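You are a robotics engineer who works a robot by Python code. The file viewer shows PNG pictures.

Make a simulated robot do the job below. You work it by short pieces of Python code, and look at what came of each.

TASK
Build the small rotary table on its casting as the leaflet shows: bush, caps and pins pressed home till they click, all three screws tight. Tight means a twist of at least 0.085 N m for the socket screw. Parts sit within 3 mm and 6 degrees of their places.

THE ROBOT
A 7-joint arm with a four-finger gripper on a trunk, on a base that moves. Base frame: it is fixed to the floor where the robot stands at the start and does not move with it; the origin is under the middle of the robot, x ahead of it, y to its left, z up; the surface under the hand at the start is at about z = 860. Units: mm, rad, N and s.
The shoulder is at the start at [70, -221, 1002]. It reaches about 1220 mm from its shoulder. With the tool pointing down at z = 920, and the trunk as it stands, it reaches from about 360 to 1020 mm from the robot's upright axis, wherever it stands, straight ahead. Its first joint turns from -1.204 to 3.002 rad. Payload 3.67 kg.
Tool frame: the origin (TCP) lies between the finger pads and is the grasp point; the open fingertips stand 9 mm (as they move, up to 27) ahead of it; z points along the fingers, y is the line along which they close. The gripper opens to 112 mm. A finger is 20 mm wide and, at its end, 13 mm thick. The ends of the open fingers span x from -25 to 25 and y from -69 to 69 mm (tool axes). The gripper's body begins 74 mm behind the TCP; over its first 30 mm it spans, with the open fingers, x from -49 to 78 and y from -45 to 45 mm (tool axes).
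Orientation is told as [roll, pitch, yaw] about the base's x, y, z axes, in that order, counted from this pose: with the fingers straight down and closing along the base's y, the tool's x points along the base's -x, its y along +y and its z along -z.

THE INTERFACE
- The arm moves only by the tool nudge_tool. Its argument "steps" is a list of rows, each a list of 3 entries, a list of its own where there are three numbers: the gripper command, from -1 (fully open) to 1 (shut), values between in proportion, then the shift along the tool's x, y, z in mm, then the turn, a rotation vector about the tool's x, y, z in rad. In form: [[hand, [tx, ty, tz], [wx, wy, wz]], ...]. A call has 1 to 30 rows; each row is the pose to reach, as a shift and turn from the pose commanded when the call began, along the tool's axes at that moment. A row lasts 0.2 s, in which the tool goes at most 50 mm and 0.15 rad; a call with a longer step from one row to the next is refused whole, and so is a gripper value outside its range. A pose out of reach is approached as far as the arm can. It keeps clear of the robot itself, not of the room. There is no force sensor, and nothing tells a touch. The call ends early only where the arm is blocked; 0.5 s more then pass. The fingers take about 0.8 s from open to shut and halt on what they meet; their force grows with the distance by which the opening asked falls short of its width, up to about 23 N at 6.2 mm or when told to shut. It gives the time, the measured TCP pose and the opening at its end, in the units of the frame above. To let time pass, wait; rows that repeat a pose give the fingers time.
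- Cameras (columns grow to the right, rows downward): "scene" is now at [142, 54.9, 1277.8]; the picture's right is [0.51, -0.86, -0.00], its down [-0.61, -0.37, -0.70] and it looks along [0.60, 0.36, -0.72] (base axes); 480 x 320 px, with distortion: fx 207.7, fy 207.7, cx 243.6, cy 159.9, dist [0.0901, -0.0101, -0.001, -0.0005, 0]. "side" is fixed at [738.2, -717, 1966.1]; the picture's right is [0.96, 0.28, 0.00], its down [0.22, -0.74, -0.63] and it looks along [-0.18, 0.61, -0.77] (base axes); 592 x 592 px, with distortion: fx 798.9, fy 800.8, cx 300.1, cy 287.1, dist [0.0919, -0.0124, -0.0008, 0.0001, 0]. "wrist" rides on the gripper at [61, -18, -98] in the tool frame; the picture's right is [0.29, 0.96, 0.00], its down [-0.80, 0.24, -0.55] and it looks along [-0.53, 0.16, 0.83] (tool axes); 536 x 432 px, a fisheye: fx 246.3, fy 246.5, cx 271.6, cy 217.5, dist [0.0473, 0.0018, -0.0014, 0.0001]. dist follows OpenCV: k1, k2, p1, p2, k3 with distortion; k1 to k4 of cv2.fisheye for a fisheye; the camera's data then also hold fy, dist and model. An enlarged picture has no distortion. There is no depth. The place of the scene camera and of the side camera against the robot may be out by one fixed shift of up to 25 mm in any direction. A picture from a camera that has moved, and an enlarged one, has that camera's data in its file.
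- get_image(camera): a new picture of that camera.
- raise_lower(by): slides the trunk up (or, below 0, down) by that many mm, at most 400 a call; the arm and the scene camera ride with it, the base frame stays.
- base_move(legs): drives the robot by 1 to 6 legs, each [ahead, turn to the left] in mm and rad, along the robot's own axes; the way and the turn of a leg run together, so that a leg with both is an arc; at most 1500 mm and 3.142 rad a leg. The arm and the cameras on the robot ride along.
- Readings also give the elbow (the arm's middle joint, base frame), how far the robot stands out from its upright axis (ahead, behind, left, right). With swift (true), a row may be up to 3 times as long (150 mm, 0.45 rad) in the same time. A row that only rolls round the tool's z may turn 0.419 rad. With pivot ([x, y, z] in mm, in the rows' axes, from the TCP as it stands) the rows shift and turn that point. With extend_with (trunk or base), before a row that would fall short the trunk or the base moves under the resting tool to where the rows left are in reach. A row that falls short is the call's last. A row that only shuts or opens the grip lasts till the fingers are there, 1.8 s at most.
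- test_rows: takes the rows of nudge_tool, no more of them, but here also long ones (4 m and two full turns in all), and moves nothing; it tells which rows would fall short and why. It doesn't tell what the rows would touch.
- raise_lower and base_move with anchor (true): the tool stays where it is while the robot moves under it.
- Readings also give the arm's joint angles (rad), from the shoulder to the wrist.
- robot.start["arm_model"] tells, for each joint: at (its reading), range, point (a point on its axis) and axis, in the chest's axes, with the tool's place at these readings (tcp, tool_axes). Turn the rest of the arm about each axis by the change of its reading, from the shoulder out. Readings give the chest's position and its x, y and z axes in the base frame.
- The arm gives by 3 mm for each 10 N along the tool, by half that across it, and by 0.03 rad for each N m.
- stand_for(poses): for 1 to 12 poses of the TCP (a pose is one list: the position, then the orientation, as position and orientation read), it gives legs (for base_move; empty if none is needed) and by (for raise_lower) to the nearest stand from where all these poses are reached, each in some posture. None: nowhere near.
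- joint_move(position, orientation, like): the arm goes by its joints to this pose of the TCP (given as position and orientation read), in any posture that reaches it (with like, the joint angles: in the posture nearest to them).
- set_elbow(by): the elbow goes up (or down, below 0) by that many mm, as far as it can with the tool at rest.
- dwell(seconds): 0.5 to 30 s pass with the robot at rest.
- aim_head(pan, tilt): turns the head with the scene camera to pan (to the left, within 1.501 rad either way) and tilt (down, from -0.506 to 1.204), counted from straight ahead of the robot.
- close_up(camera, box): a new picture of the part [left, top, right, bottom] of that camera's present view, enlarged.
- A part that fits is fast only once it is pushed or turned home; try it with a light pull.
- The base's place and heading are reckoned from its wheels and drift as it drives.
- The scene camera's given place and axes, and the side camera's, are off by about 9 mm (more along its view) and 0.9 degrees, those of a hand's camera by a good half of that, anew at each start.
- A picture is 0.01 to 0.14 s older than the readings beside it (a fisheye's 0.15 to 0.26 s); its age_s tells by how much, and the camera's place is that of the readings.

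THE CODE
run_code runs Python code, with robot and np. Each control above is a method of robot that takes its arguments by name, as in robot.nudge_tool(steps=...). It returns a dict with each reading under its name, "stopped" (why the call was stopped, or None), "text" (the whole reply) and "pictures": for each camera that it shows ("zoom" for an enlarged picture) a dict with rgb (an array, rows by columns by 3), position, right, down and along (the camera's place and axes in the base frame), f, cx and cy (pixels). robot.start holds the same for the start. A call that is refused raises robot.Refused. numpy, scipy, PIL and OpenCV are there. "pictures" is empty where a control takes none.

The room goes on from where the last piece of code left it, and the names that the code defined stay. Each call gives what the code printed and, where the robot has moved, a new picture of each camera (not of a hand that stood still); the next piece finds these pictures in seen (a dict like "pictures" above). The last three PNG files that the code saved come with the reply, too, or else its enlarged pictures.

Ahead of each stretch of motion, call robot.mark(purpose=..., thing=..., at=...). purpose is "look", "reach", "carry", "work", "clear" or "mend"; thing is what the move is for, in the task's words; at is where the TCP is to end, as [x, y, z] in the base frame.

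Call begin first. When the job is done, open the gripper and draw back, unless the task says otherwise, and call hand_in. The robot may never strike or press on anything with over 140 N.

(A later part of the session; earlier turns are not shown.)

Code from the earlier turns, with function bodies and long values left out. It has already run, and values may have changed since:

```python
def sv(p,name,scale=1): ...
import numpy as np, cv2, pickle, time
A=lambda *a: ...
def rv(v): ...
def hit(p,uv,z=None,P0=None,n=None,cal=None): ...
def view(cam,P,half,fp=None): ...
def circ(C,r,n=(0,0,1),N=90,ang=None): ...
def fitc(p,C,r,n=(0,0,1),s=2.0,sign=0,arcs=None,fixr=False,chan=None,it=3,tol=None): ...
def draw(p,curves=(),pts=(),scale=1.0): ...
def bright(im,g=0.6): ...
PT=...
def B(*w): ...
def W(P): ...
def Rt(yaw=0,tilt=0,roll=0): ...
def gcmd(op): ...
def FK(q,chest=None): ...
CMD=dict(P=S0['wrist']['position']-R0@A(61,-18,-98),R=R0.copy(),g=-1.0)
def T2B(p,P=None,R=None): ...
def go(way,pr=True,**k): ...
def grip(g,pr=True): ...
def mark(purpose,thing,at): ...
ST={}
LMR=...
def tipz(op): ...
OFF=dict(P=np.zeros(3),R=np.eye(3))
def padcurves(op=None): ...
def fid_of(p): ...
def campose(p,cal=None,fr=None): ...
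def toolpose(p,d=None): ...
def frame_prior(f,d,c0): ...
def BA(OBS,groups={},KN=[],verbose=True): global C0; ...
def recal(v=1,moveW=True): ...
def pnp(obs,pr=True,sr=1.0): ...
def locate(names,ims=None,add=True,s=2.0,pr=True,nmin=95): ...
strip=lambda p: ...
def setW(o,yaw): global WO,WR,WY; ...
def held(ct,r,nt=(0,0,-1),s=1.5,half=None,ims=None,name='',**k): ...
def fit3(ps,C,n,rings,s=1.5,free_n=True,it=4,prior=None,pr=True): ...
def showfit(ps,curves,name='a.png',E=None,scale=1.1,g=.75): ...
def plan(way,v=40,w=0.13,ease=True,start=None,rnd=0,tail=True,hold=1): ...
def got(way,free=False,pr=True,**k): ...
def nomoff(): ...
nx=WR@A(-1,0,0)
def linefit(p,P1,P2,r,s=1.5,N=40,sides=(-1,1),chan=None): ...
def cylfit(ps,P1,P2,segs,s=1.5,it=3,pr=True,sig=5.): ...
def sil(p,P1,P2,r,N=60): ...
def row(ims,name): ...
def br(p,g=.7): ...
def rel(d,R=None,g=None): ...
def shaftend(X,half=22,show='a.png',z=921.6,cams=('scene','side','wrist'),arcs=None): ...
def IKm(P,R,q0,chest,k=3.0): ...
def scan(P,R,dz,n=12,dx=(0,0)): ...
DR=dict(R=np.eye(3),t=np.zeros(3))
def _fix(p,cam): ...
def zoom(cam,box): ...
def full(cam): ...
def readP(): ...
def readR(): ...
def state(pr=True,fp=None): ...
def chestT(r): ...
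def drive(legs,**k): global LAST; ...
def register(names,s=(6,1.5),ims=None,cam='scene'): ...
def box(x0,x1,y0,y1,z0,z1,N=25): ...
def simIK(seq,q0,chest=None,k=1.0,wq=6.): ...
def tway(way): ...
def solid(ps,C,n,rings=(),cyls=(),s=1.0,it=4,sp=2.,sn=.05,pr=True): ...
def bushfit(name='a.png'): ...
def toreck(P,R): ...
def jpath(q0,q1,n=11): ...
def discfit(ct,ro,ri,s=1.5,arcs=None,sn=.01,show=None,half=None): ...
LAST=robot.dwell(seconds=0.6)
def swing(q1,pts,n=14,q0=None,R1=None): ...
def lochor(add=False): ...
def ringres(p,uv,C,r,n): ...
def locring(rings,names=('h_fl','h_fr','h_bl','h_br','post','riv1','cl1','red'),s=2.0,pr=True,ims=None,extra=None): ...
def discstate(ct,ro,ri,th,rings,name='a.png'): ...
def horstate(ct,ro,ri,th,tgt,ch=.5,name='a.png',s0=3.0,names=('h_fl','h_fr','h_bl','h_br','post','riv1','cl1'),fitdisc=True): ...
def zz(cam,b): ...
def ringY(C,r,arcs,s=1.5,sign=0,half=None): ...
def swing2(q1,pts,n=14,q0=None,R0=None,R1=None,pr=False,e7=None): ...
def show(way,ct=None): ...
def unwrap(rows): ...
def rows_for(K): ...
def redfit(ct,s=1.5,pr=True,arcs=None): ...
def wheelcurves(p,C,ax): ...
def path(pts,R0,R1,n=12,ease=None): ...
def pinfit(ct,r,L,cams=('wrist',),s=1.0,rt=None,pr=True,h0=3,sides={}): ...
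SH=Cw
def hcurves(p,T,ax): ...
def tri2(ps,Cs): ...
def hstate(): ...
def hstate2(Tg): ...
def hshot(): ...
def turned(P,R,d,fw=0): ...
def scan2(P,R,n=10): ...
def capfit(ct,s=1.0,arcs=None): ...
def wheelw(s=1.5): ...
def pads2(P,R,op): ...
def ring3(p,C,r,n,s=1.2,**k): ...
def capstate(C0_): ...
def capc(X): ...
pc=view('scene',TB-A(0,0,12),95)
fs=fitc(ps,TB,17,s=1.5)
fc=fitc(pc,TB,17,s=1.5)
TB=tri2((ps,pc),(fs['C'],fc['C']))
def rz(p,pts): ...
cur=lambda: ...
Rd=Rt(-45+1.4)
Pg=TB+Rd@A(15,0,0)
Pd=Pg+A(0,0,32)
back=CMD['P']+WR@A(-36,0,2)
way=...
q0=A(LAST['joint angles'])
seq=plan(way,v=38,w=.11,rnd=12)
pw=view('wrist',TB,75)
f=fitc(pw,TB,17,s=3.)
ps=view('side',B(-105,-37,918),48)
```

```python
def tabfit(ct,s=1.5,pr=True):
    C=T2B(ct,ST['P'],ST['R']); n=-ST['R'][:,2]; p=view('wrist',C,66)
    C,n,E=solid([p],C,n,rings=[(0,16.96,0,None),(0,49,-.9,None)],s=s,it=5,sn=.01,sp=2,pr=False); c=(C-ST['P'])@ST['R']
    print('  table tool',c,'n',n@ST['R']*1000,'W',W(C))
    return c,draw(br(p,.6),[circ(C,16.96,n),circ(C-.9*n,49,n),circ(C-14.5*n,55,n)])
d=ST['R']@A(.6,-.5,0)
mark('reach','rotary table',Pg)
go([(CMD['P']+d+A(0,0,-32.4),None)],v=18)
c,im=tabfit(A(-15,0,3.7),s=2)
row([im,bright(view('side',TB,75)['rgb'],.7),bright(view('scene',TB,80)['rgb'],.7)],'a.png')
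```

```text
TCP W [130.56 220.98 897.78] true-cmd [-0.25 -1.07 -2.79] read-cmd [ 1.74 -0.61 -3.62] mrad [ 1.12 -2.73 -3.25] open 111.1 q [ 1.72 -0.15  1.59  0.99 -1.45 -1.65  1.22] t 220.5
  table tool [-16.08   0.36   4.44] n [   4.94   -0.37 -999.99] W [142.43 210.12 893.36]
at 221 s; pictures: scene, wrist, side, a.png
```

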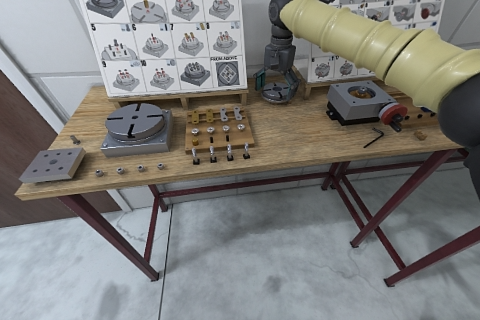

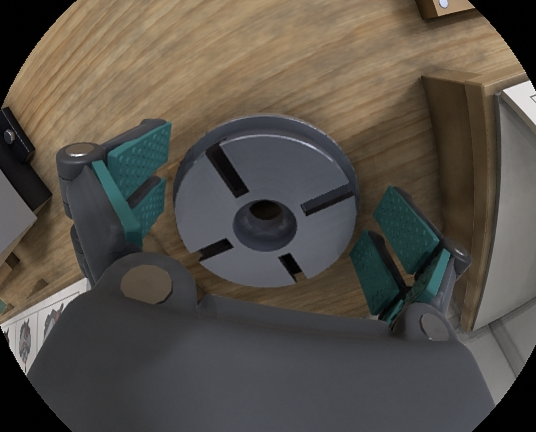

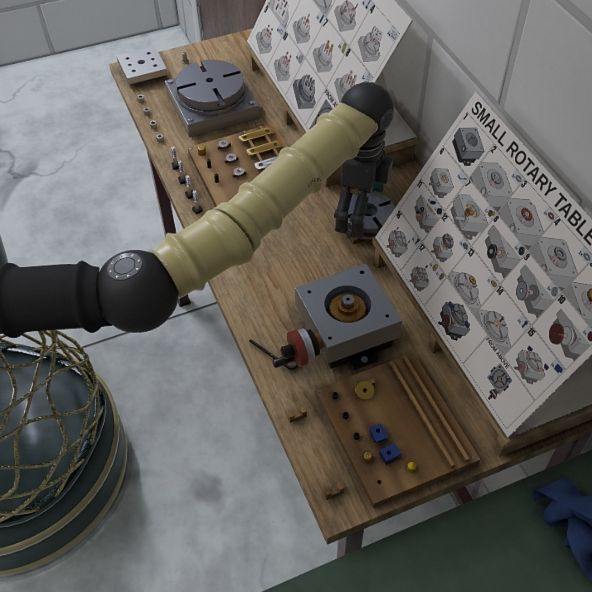

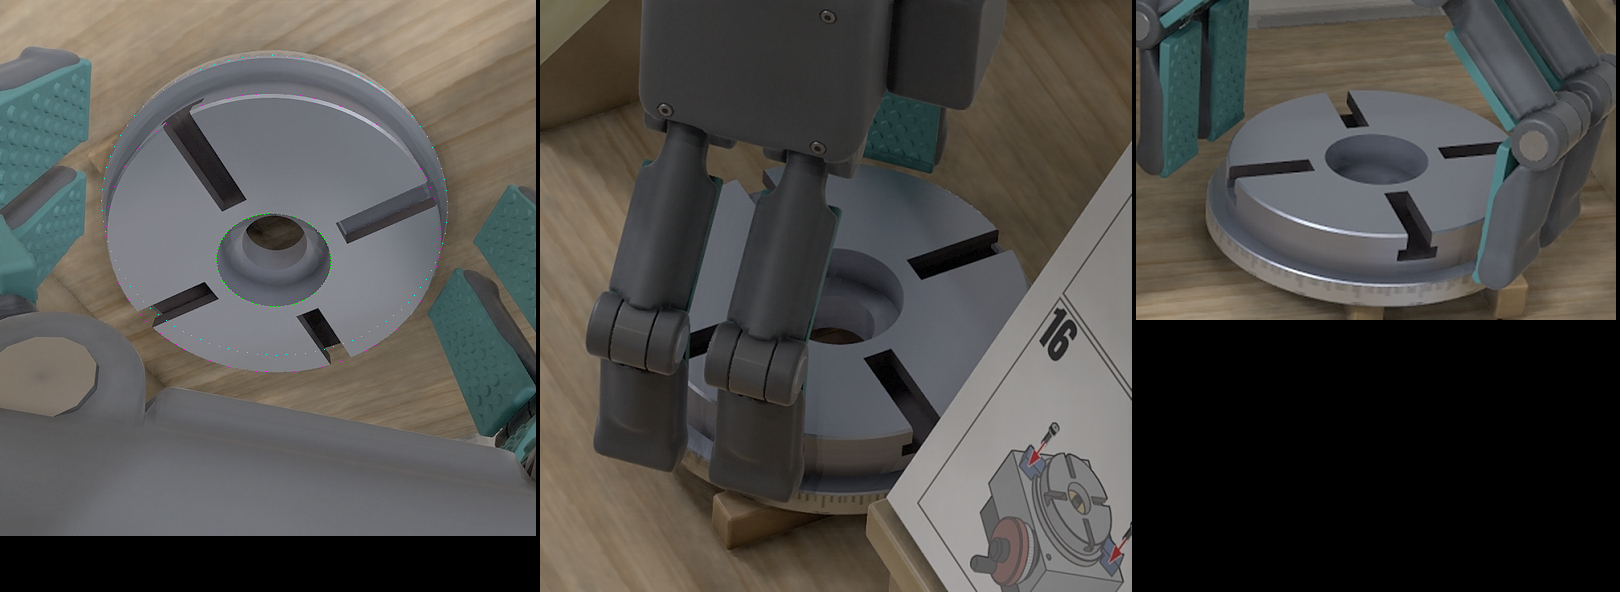

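```python
grip(gcmd(82))
c0,_=tabfit(c)
mark('carry','rotary table',CMD['P']+A(0,0,20))
go([rel([0,0,20])],v=7)
ct,im=tabfit(c0)
C=T2B(ct,ST['P'],ST['R'])
row([im,bright(view('side',C,75)['rgb'],.7),bright(view('scene',C-A(0,0,10),80)['rgb'],.7)],'a.png')
```

```text
TCP W [130.84 221.16 897.8 ] true-cmd [ 0.03 -0.89 -2.78] read-cmd [ 2.01 -0.44 -3.52] mrad [ 1.61 -3.29 -2.47] open 97.9 q [ 1.72 -0.15  1.59  0.99 -1.45 -1.65  1.22] t 221.5
  table tool [-15.8    0.09   3.92] n [   4.3     0.5  -999.99] W [142.33 210.31 893.9 ]
TCP W [130.93 220.5  917.11] true-cmd [ 0.12 -1.55 -3.47] read-cmd [ 1.28 -0.22 -1.42] mrad [-2.69 -1.25 -0.82] open 97.9 q [ 1.73 -0.16  1.61  0.98 -1.45 -1.67  1.22] t 223.0
  table tool [-15.76   0.08   3.84] n [   6.46    1.27 -999.98] W [142.4  209.67 913.32]
at 223 s; pictures: scene, wrist, side, a.png
```

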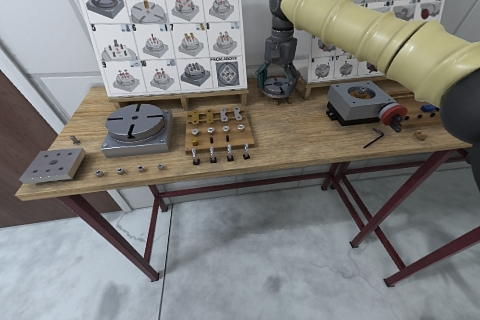

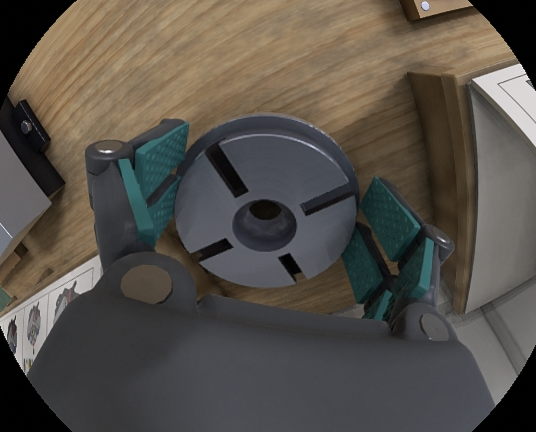

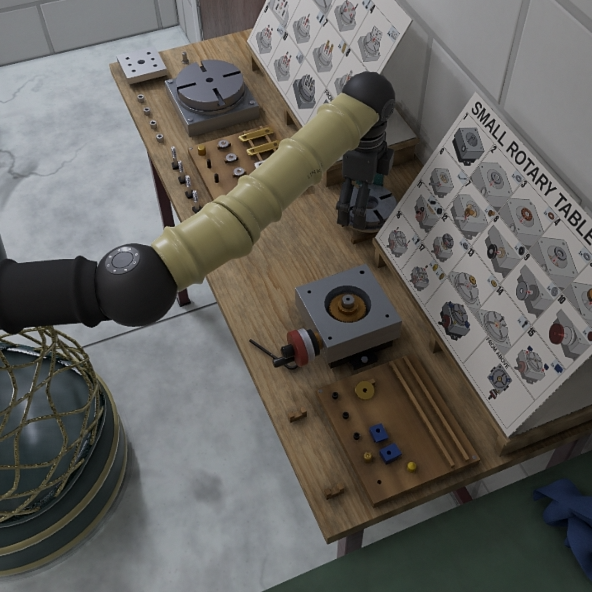

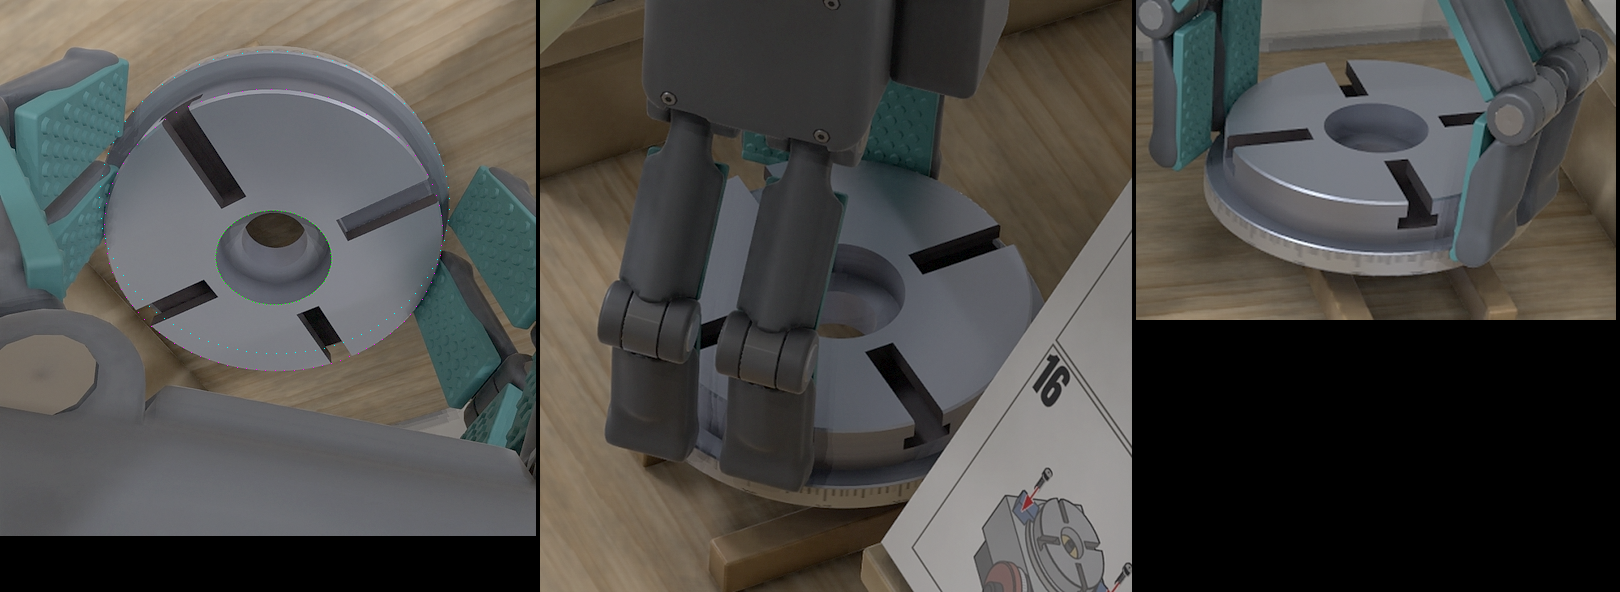

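```python
Rp=Rt(-45); Pp=B(0,0,948+14+22)-Rp@ct; print(W(Pp))
OFF.update(P=WR@A(0.5,-1,-3.2),R=np.eye(3))
way=[(B(112,222,945),Rd),(B(50,215,982),Rd),(B(5,140,995),Rp),(B(-9,40,994),Rp),(Pp,Rp)]
mark('carry','rotary table',Pp)
got(way,v=30,rnd=25)
ct,im=tabfit(ct)
C=T2B(ct,ST['P'],ST['R'])
ps=view('side',B(0,0,960),80); pc=view('scene',B(0,0,960),95)
row([im]+[draw(br(p,.7),[circ(C,16.96),circ(C-A(0,0,22),55)]) for p in (ps,pc)],'a.png')
```

```text
[-11.2   11.09 987.84]
TCP W [-11.41  12.01 989.36] true-cmd [ 0.29 -0.08 -1.68] read-cmd [ 1.13  0.66 -3.08] mrad [-2.64 -0.29 -3.4 ] open 97.9 q [ 1.82  0.28  1.61  1.33 -1.37 -1.73  1.16] t 227.0
  table tool [-15.81   0.11   3.92] n [   6.66    1.31 -999.98] W [ -0.19   0.85 985.47]
at 227 s; pictures: scene, wrist, side, a.png
```

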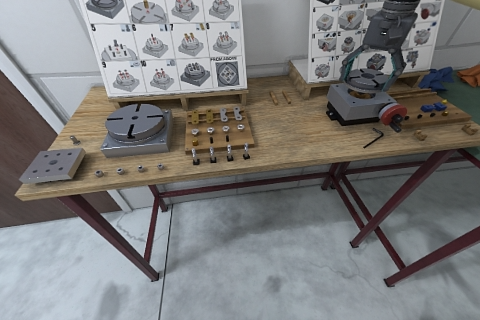

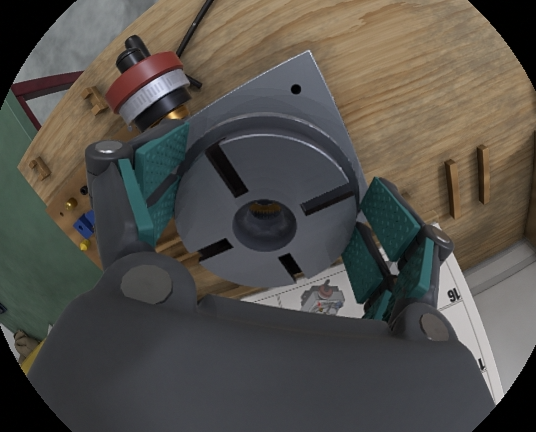

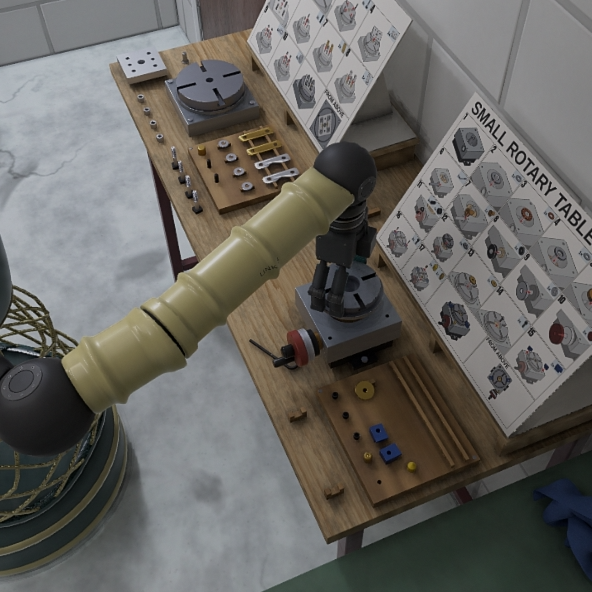

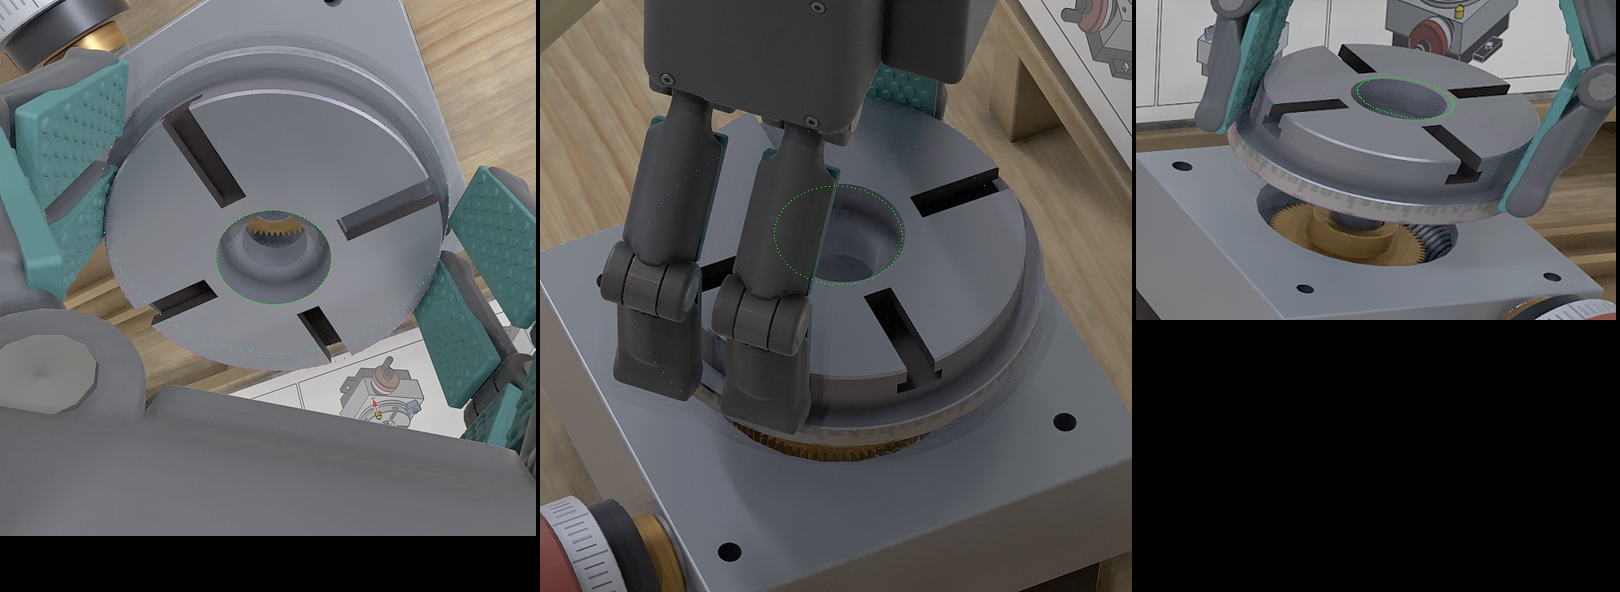

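```python
def holecheck(names=('h_fl','h_bl','h_br','h_fr'),cams=('side','scene','wrist')):
    out={}
    for cam in cams:
        ds=[]
        for k in names:
            try:
                p=view(cam,PT[k],14); f=fitc(p,PT[k],LMR[k],s=2.5 if cam=='wrist' else 1.5)
                if f and f['n']>95 and abs(f['r']-LMR[k])<.2: ds.append((k,(W(f['C'])-W(PT[k]))[:2]))
            except Exception as e: pass
        print(' ',cam,ds); out[cam]=np.mean([d for _,d in ds],0) if ds else None
    return out
def tabstate(C):
    ps=view('side',C,30); pc=view('scene',C,36)
    fs=fitc(ps,C,16.96,s=1.8,fixr=True); fc=fitc(pc,C,16.96,s=2.2,fixr=True)
    fs=fitc(ps,fs['C'],16.96,s=.8,fixr=True); fc=fitc(pc,fc['C'],16.96,s=.8,fixr=True)
    T=tri2((ps,pc),(fs['C'],fc['C'])); print('side',W(fs['C']),fs['n'],'scene',W(fc['C']),fc['n'],'tri',W(T))
    return T,[draw(br(p,.7),[circ(T,16.96)]) for p in (ps,pc)]
T,ims=tabstate(C); hc=holecheck(); row(ims,'a.png')
```

```text
side [  0.93   1.16 985.47] 81 scene [ -0.86   3.84 985.47] 120 tri [  1.38   2.01 984.29]
  side [('h_br', array([ 0.06, -0.13])), ('h_fr', array([ 0.08, -0.08]))]
  scene [('h_fl', array([-0.04, -0.06])), ('h_bl', array([ 0.01, -0.19])), ('h_fr', array([-0.05, -0.09]))]
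  wrist [('h_fl', array([-1.26,  0.58]))]
at 227 s; pictures: a.png
```

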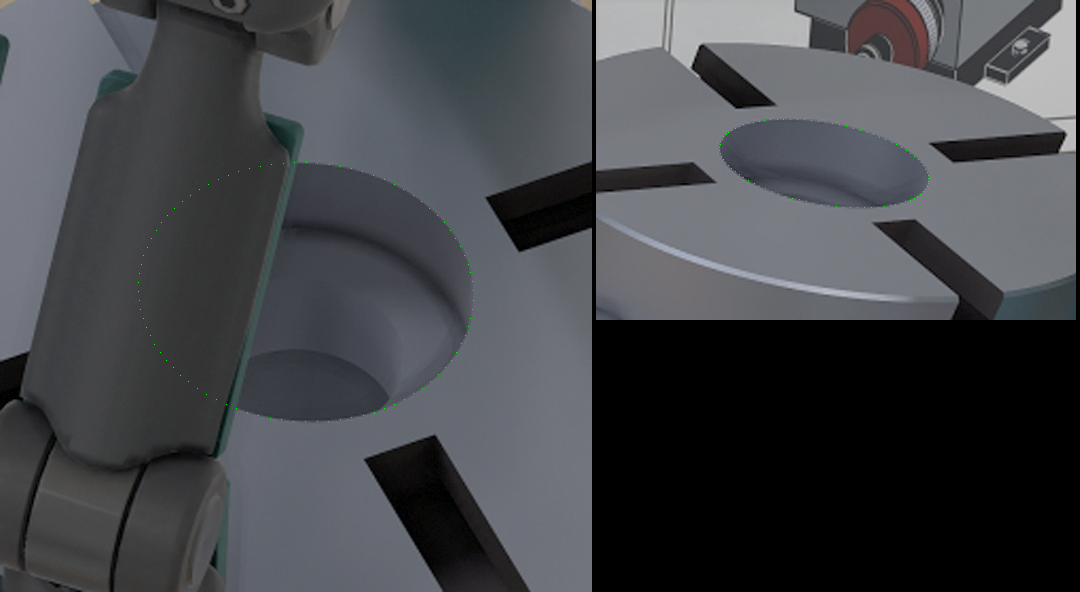

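```python
def settle(t=.5,pr=True):
    global LAST
    LAST=robot.dwell(seconds=t); state(pr)
settle()
ct,im=tabfit(ct)
T,ims=tabstate(T); hc=holecheck(); print('wrist',W(T2B(ct,ST['P'],ST['R']))[:2]-hc['wrist'])
```

```text
TCP W [-11.4   11.77 989.33] true-cmd [ 0.3  -0.32 -1.7 ] read-cmd [ 1.15  0.37 -3.08] mrad [-2.22 -0.13 -3.38] open 97.9 q [ 1.82  0.28  1.61  1.33 -1.37 -1.73  1.16] t 227.5
  table tool [-15.8    0.11   3.9 ] n [   6.69    2.06 -999.98] W [ -0.19   0.62 985.46]
side [  1.45   1.9  984.29] 86 scene [  1.39   1.82 984.29] 100 tri [  1.4    1.85 984.33]
  side [('h_br', array([ 0.06, -0.13])), ('h_fr', array([ 0.08, -0.08]))]
  scene [('h_fl', array([ 0.  , -0.01])), ('h_bl', array([ 0.04, -0.12])), ('h_fr', array([-0.01, -0.02]))]
  wrist [('h_fl', array([-1.2 , -1.03]))]
wrist [1.01 1.66]
at 227 s; pictures: scene, wrist, side, 1909_zoom.png, 1911_zoom.png, 1913_zoom.png
```

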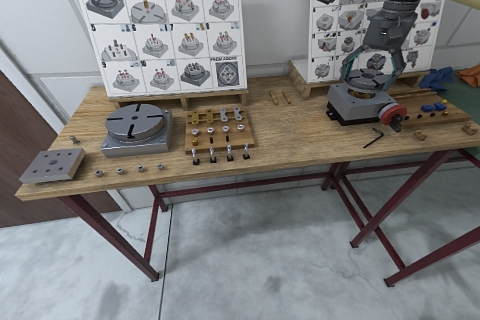

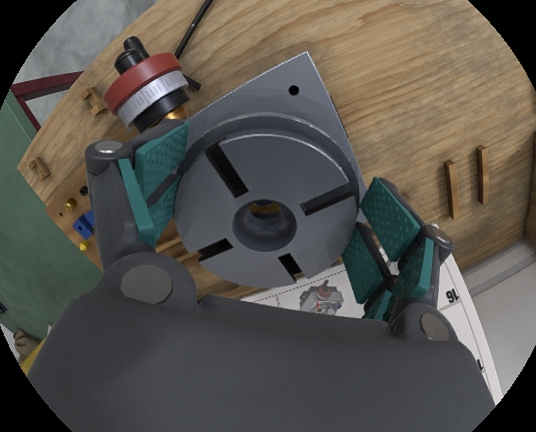

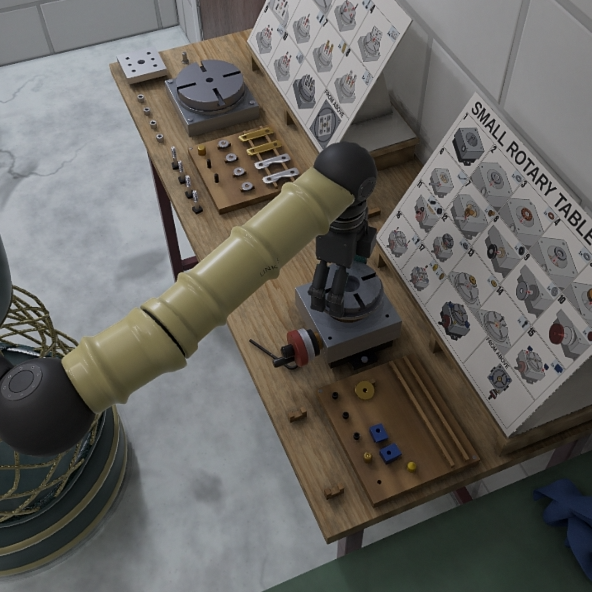

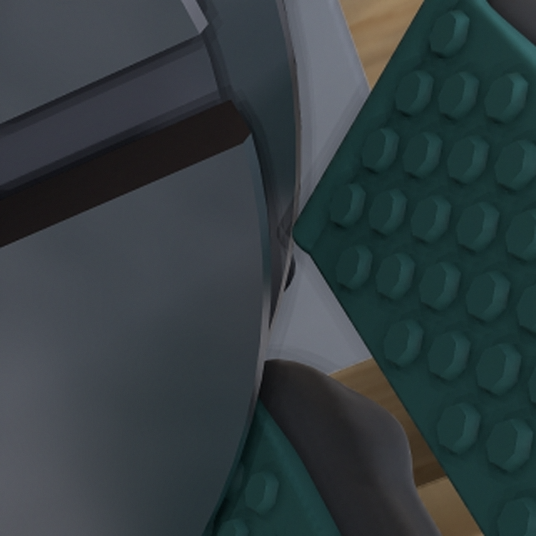

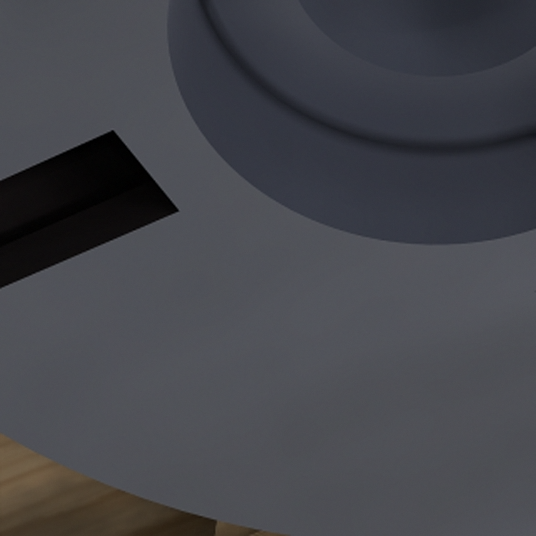

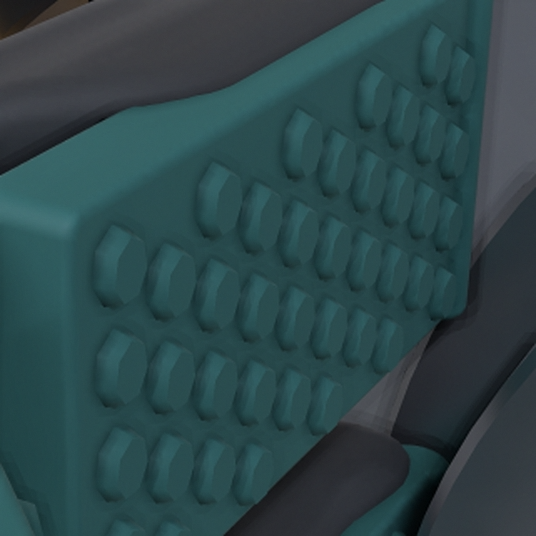

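```python
go([rel([-1.3,-1.85,-4]),rel([-1.3,-1.85,-9])],v=5,pr=False)
settle()
T,ims=tabstate(T+WR@A(-1.3,-1.85,-9))
row(ims+[bright(view('scene',B(0,0,950),60)['rgb'],.6)],'a.png')
```

```text
TCP W [-11.59  10.64 978.94] true-cmd [ 1.41  0.4  -3.09] read-cmd [ 0.14  0.38 -1.88] mrad [-4.13 -1.03 -1.82] open 97.9 q [ 1.81  0.29  1.59  1.34 -1.37 -1.71  1.16] t 229.0
side [ -0.42  -0.4  975.33] 82 scene [  0.1   -1.25 975.33] 100 tri [ -0.57  -0.68 975.7 ]
at 229 s; pictures: scene, wrist, side, a.png
```

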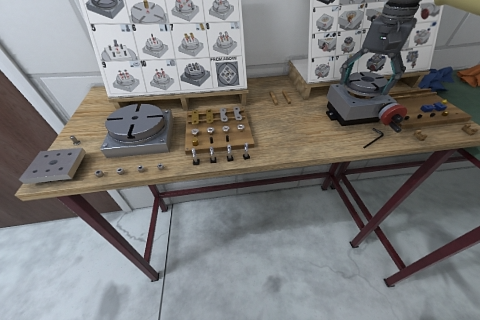

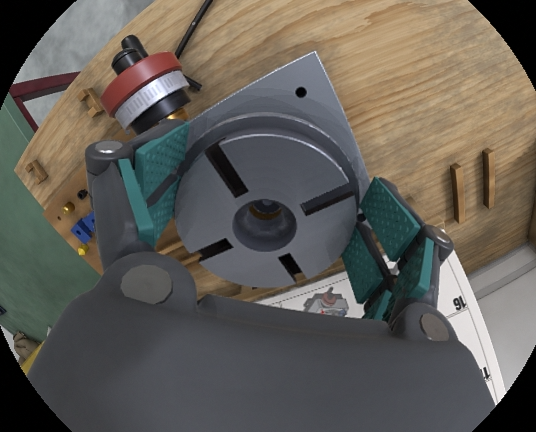

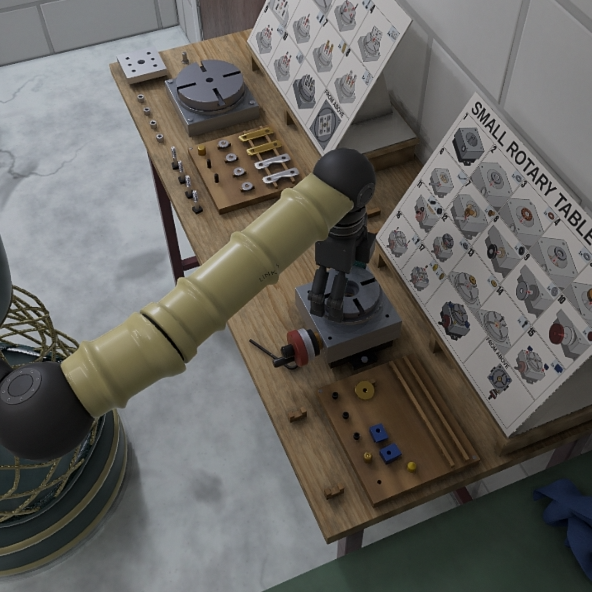

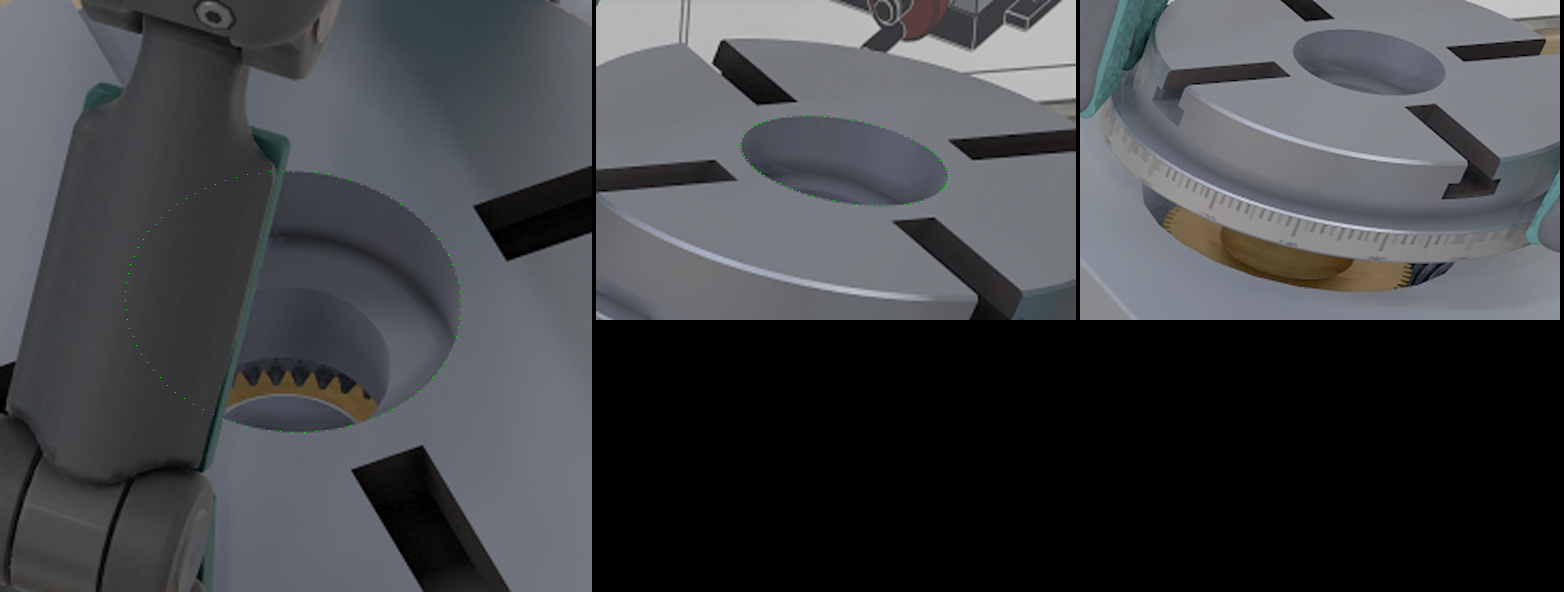

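```python
go([rel([.3,.35,-3]),rel([.3,.35,-9.5])],v=2.5,pr=False)
settle()
T,ims=tabstate(T+WR@A(.5,.6,-9.5))
c,im=tabfit(ct)
row(ims+[im],'a.png')
```

```text
TCP W [-12.44   9.08 973.53] true-cmd [ 0.26 -1.5   1.  ] read-cmd [0.03 0.26 1.02] mrad [-3.93 -4.53 -1.35] open 97.9 q [ 1.81  0.29  1.59  1.35 -1.37 -1.7   1.16] t 230.8
side [  0.59   1.15 966.2 ] 82 scene [  3.26   0.96 966.2 ] 39 tri [  1.27   1.7  966.48]
  table tool [-15.87   0.11   3.89] n [    0.79     1.79 -1000.  ] W [ -1.14  -2.09 969.74]
at 231 s; pictures: scene, wrist, side, a.png
```

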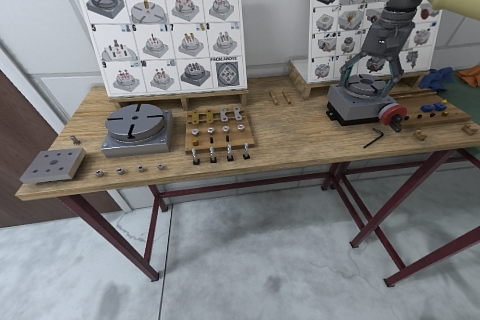

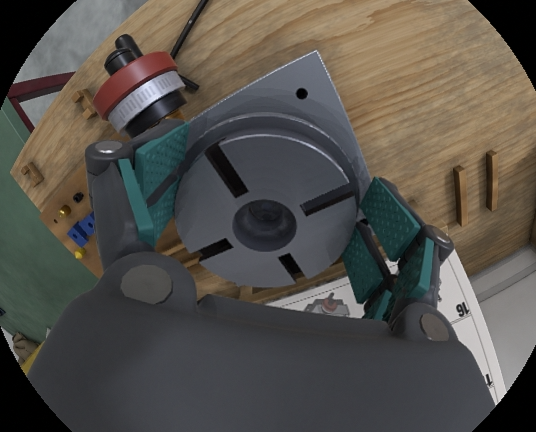

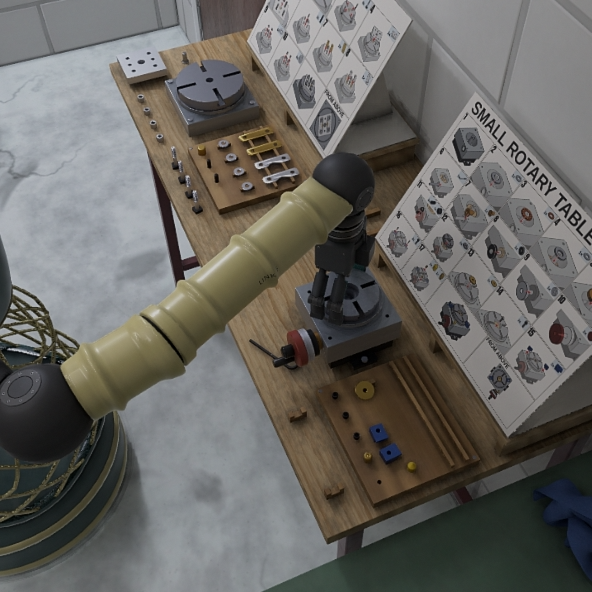

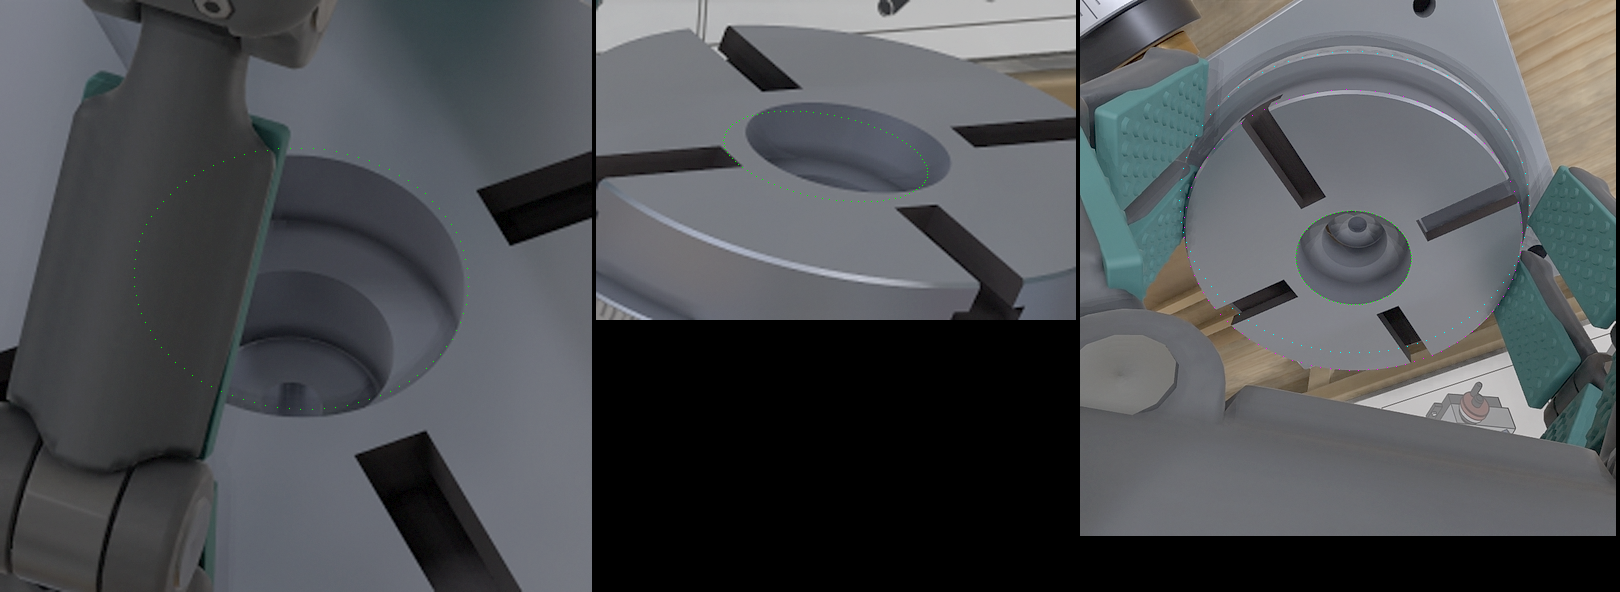

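```python
T,ims=tabstate(B(-.3,-.5,969.7))
pw=view('wrist',B(0,0,948),16); f=fitc(pw,B(-.5,-1,948),3.1,s=1.5); print('post hole in wrist',W(f['C']),f['r'],f['n'],'table',W(T2B(c,ST['P'],ST['R'])),W(T2B(c+A(0,0,22),ST['P'],ST['R'])))
Cb=T2B(c+A(0,0,22),ST['P'],ST['R'])
ps=view('side',B(0,0,950),12)
row([draw(br(ps,.55),[circ(T-A(0,0,22),10.2),circ(B(0,0,948),3.1),circ(B(0,0,948),8.8)]),ims[1],draw(br(pw,.5),[circ(f['C'],3.1),circ(Cb,10.2),circ(f['C'],8.8)])],'a.png')
```

```text
side [ -0.84  -1.18 969.7 ] 84 scene [ -2.1    0.77 969.7 ] 118 tri [ -0.5   -0.55 968.81]
post hole in wrist [ -0.02  -1.89 948.  ] 3.214819241932569 120 table [ -1.14  -2.09 969.74] [ -1.04  -2.18 947.74]
at 231 s; pictures: a.png
```

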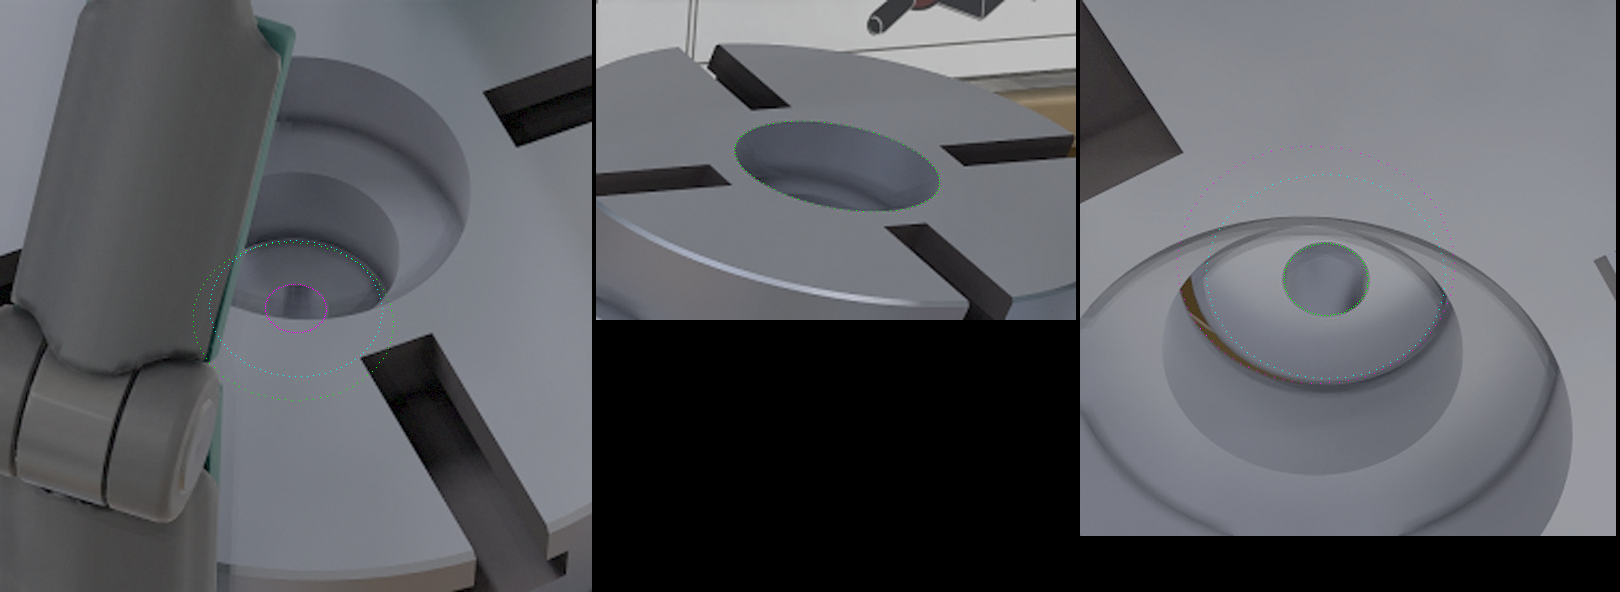

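```python
mark('mend','rotary table',CMD['P']+WR@A(.65,.7,-2))
go([rel([.65,.7,1.8]),rel([.65,.7,-2.5])],v=1.8,pr=False)
settle()
c,im=tabfit(ct)
Tg=T2B(c,ST['P'],ST['R']); Tg=B(0,0,Tg[2]-.8)
T,ims=tabstate(Tg)
row(ims+[im],'a.png')
```

```text
TCP W [-11.99  10.07 972.89] true-cmd [ 0.06 -1.22  2.85] read-cmd [-0.35 -0.28  3.42] mrad [-7.29 -5.46 -3.95] open 97.9 q [ 1.81  0.29  1.58  1.35 -1.37 -1.7   1.16] t 232.4
  table tool [-15.88   0.09   3.86] n [   -2.01     1.76 -1000.  ] W [ -0.73  -1.17 969.18]
side [  0.17   0.21 967.75] 85 scene [  1.62  -2.15 967.75] 117 tri [ -0.26  -0.57 968.82]
at 232 s; pictures: scene, wrist, side, a.png
```

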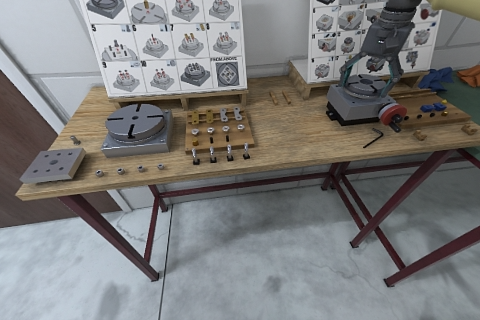

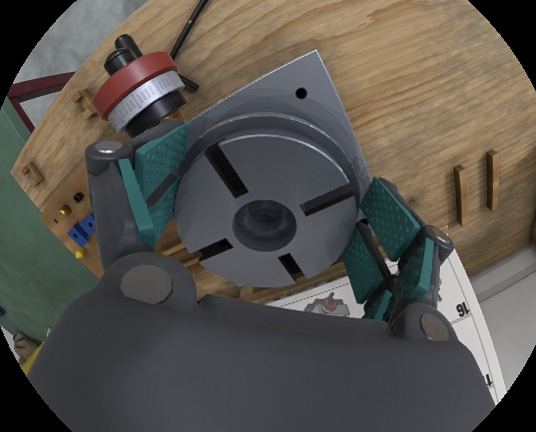

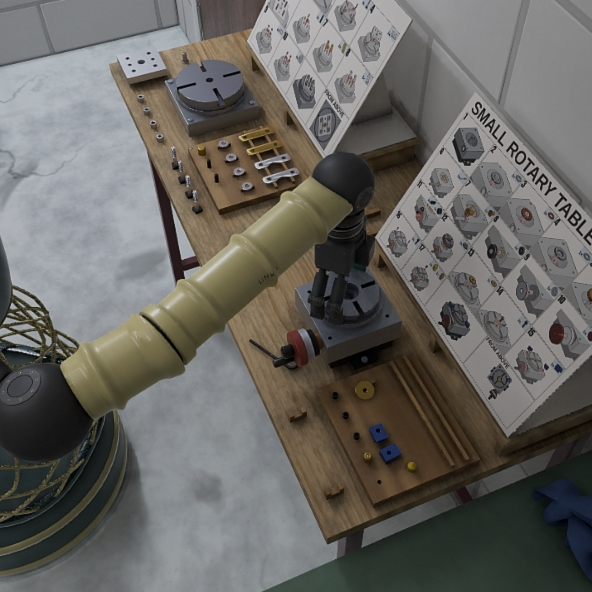

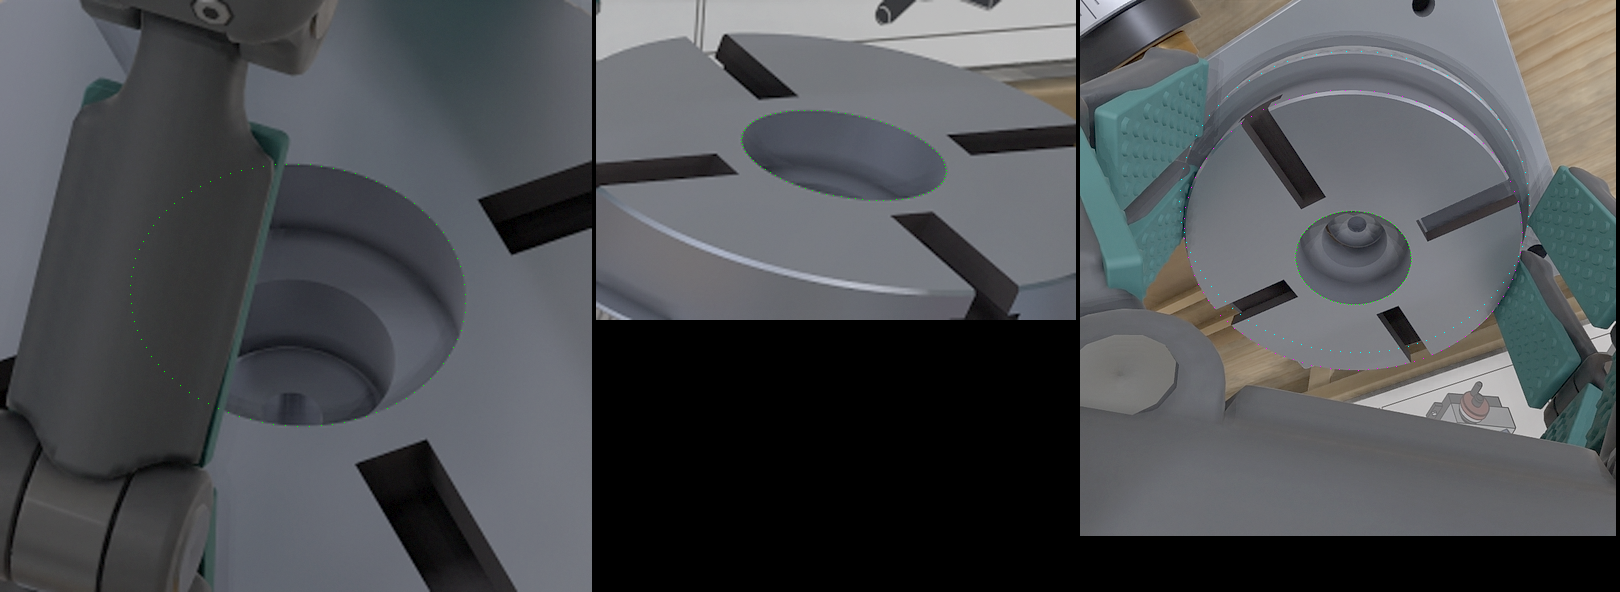

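```python
def twist(ct,deg,d=(0,0,0),P=None,R=None):
    P=CMD['P'] if P is None else P; R=CMD['R'] if R is None else R
    C=T2B(ct,P,R); R2=rv([0,0,np.radians(deg)])@R
    return (C+WR@A(d)-R2@ct,R2)
way=[twist(ct,0,(-.15,0,3.2)),twist(ct,5,(-.15,0,3)),twist(ct,-4,(-.15,0,2.5)),twist(ct,0,(-.15,0,1.5))]
go(way,v=3,w=.04,pr=False)
settle()
c,im=tabfit(ct)
Tg=T2B(c,ST['P'],ST['R']); Tg=B(0,0,Tg[2]-.8)
T,ims=tabstate(Tg)
row(ims+[im],'a.png')
```

```text
TCP W [-11.7   10.34 969.1 ] true-cmd [ 0.5  -0.94 -2.44] read-cmd [ 1.66  1.81 -2.88] mrad [-1.29 -5.38 -6.36] open 97.9 q [ 1.8   0.29  1.59  1.35 -1.37 -1.7   1.17] t 235.2
  table tool [-15.83   0.1    3.84] n [   -1.44     1.13 -1000.  ] W [ -0.49  -0.86 965.34]
side [  0.49   0.79 963.91] 86 scene [  1.43  -0.75 963.91] 117 tri [  0.21   0.27 964.62]
at 235 s; pictures: scene, wrist, side, a.png
```

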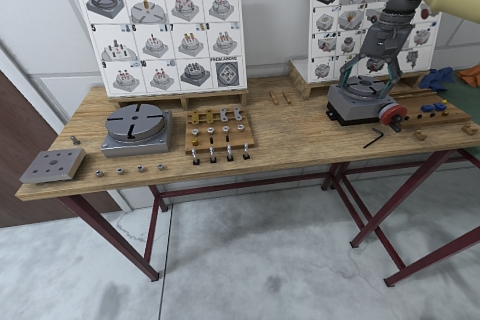

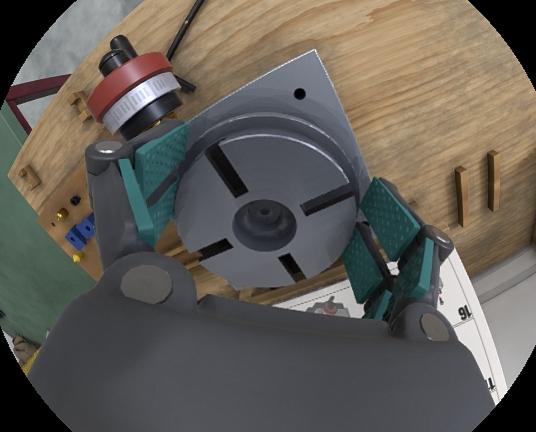

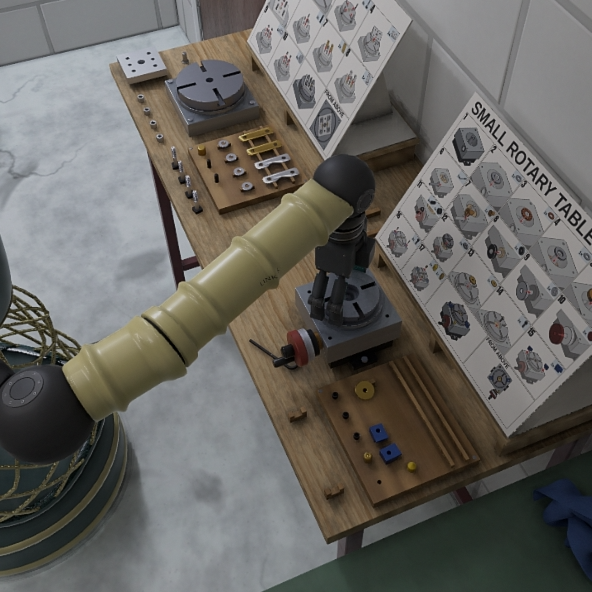

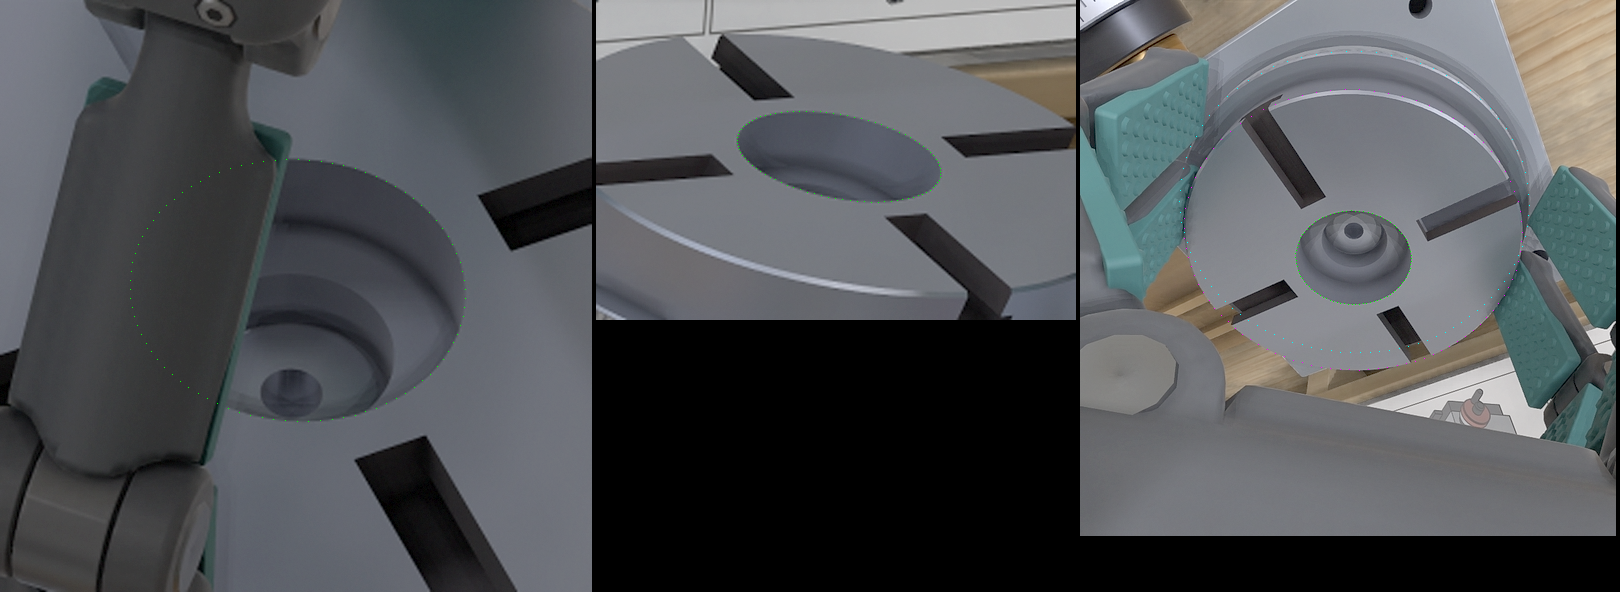

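```python
mark('carry','rotary table',CMD['P']+A(0,0,-8.2))
go([rel([0,0,-8.2])],v=3,pr=False)
settle()
c,im=tabfit(ct)
Tg=T2B(c,ST['P'],ST['R']); Tg=B(0,0,Tg[2]-1.2)
T,ims=tabstate(Tg)
row(ims+[bright(view('scene',B(0,0,945),75)['rgb'],.6)],'a.png')
```

```text
TCP W [-11.78  10.01 961.92] true-cmd [ 0.42 -1.28 -1.41] read-cmd [ 0.71 -1.68 -1.38] mrad [-1.96 -5.42 -7.27] open 97.9 q [ 1.79  0.29  1.59  1.35 -1.39 -1.7   1.17] t 236.8
  table tool [-15.78   0.08   3.77] n [    0.12     1.43 -1000.  ] W [ -0.63  -1.18 958.24]
side [  1.1    0.99 956.41] 81 scene [  3.09  -2.27 956.41] 113 tri [  0.5   -0.1  957.93]
at 237 s; pictures: scene, wrist, side, a.png
```

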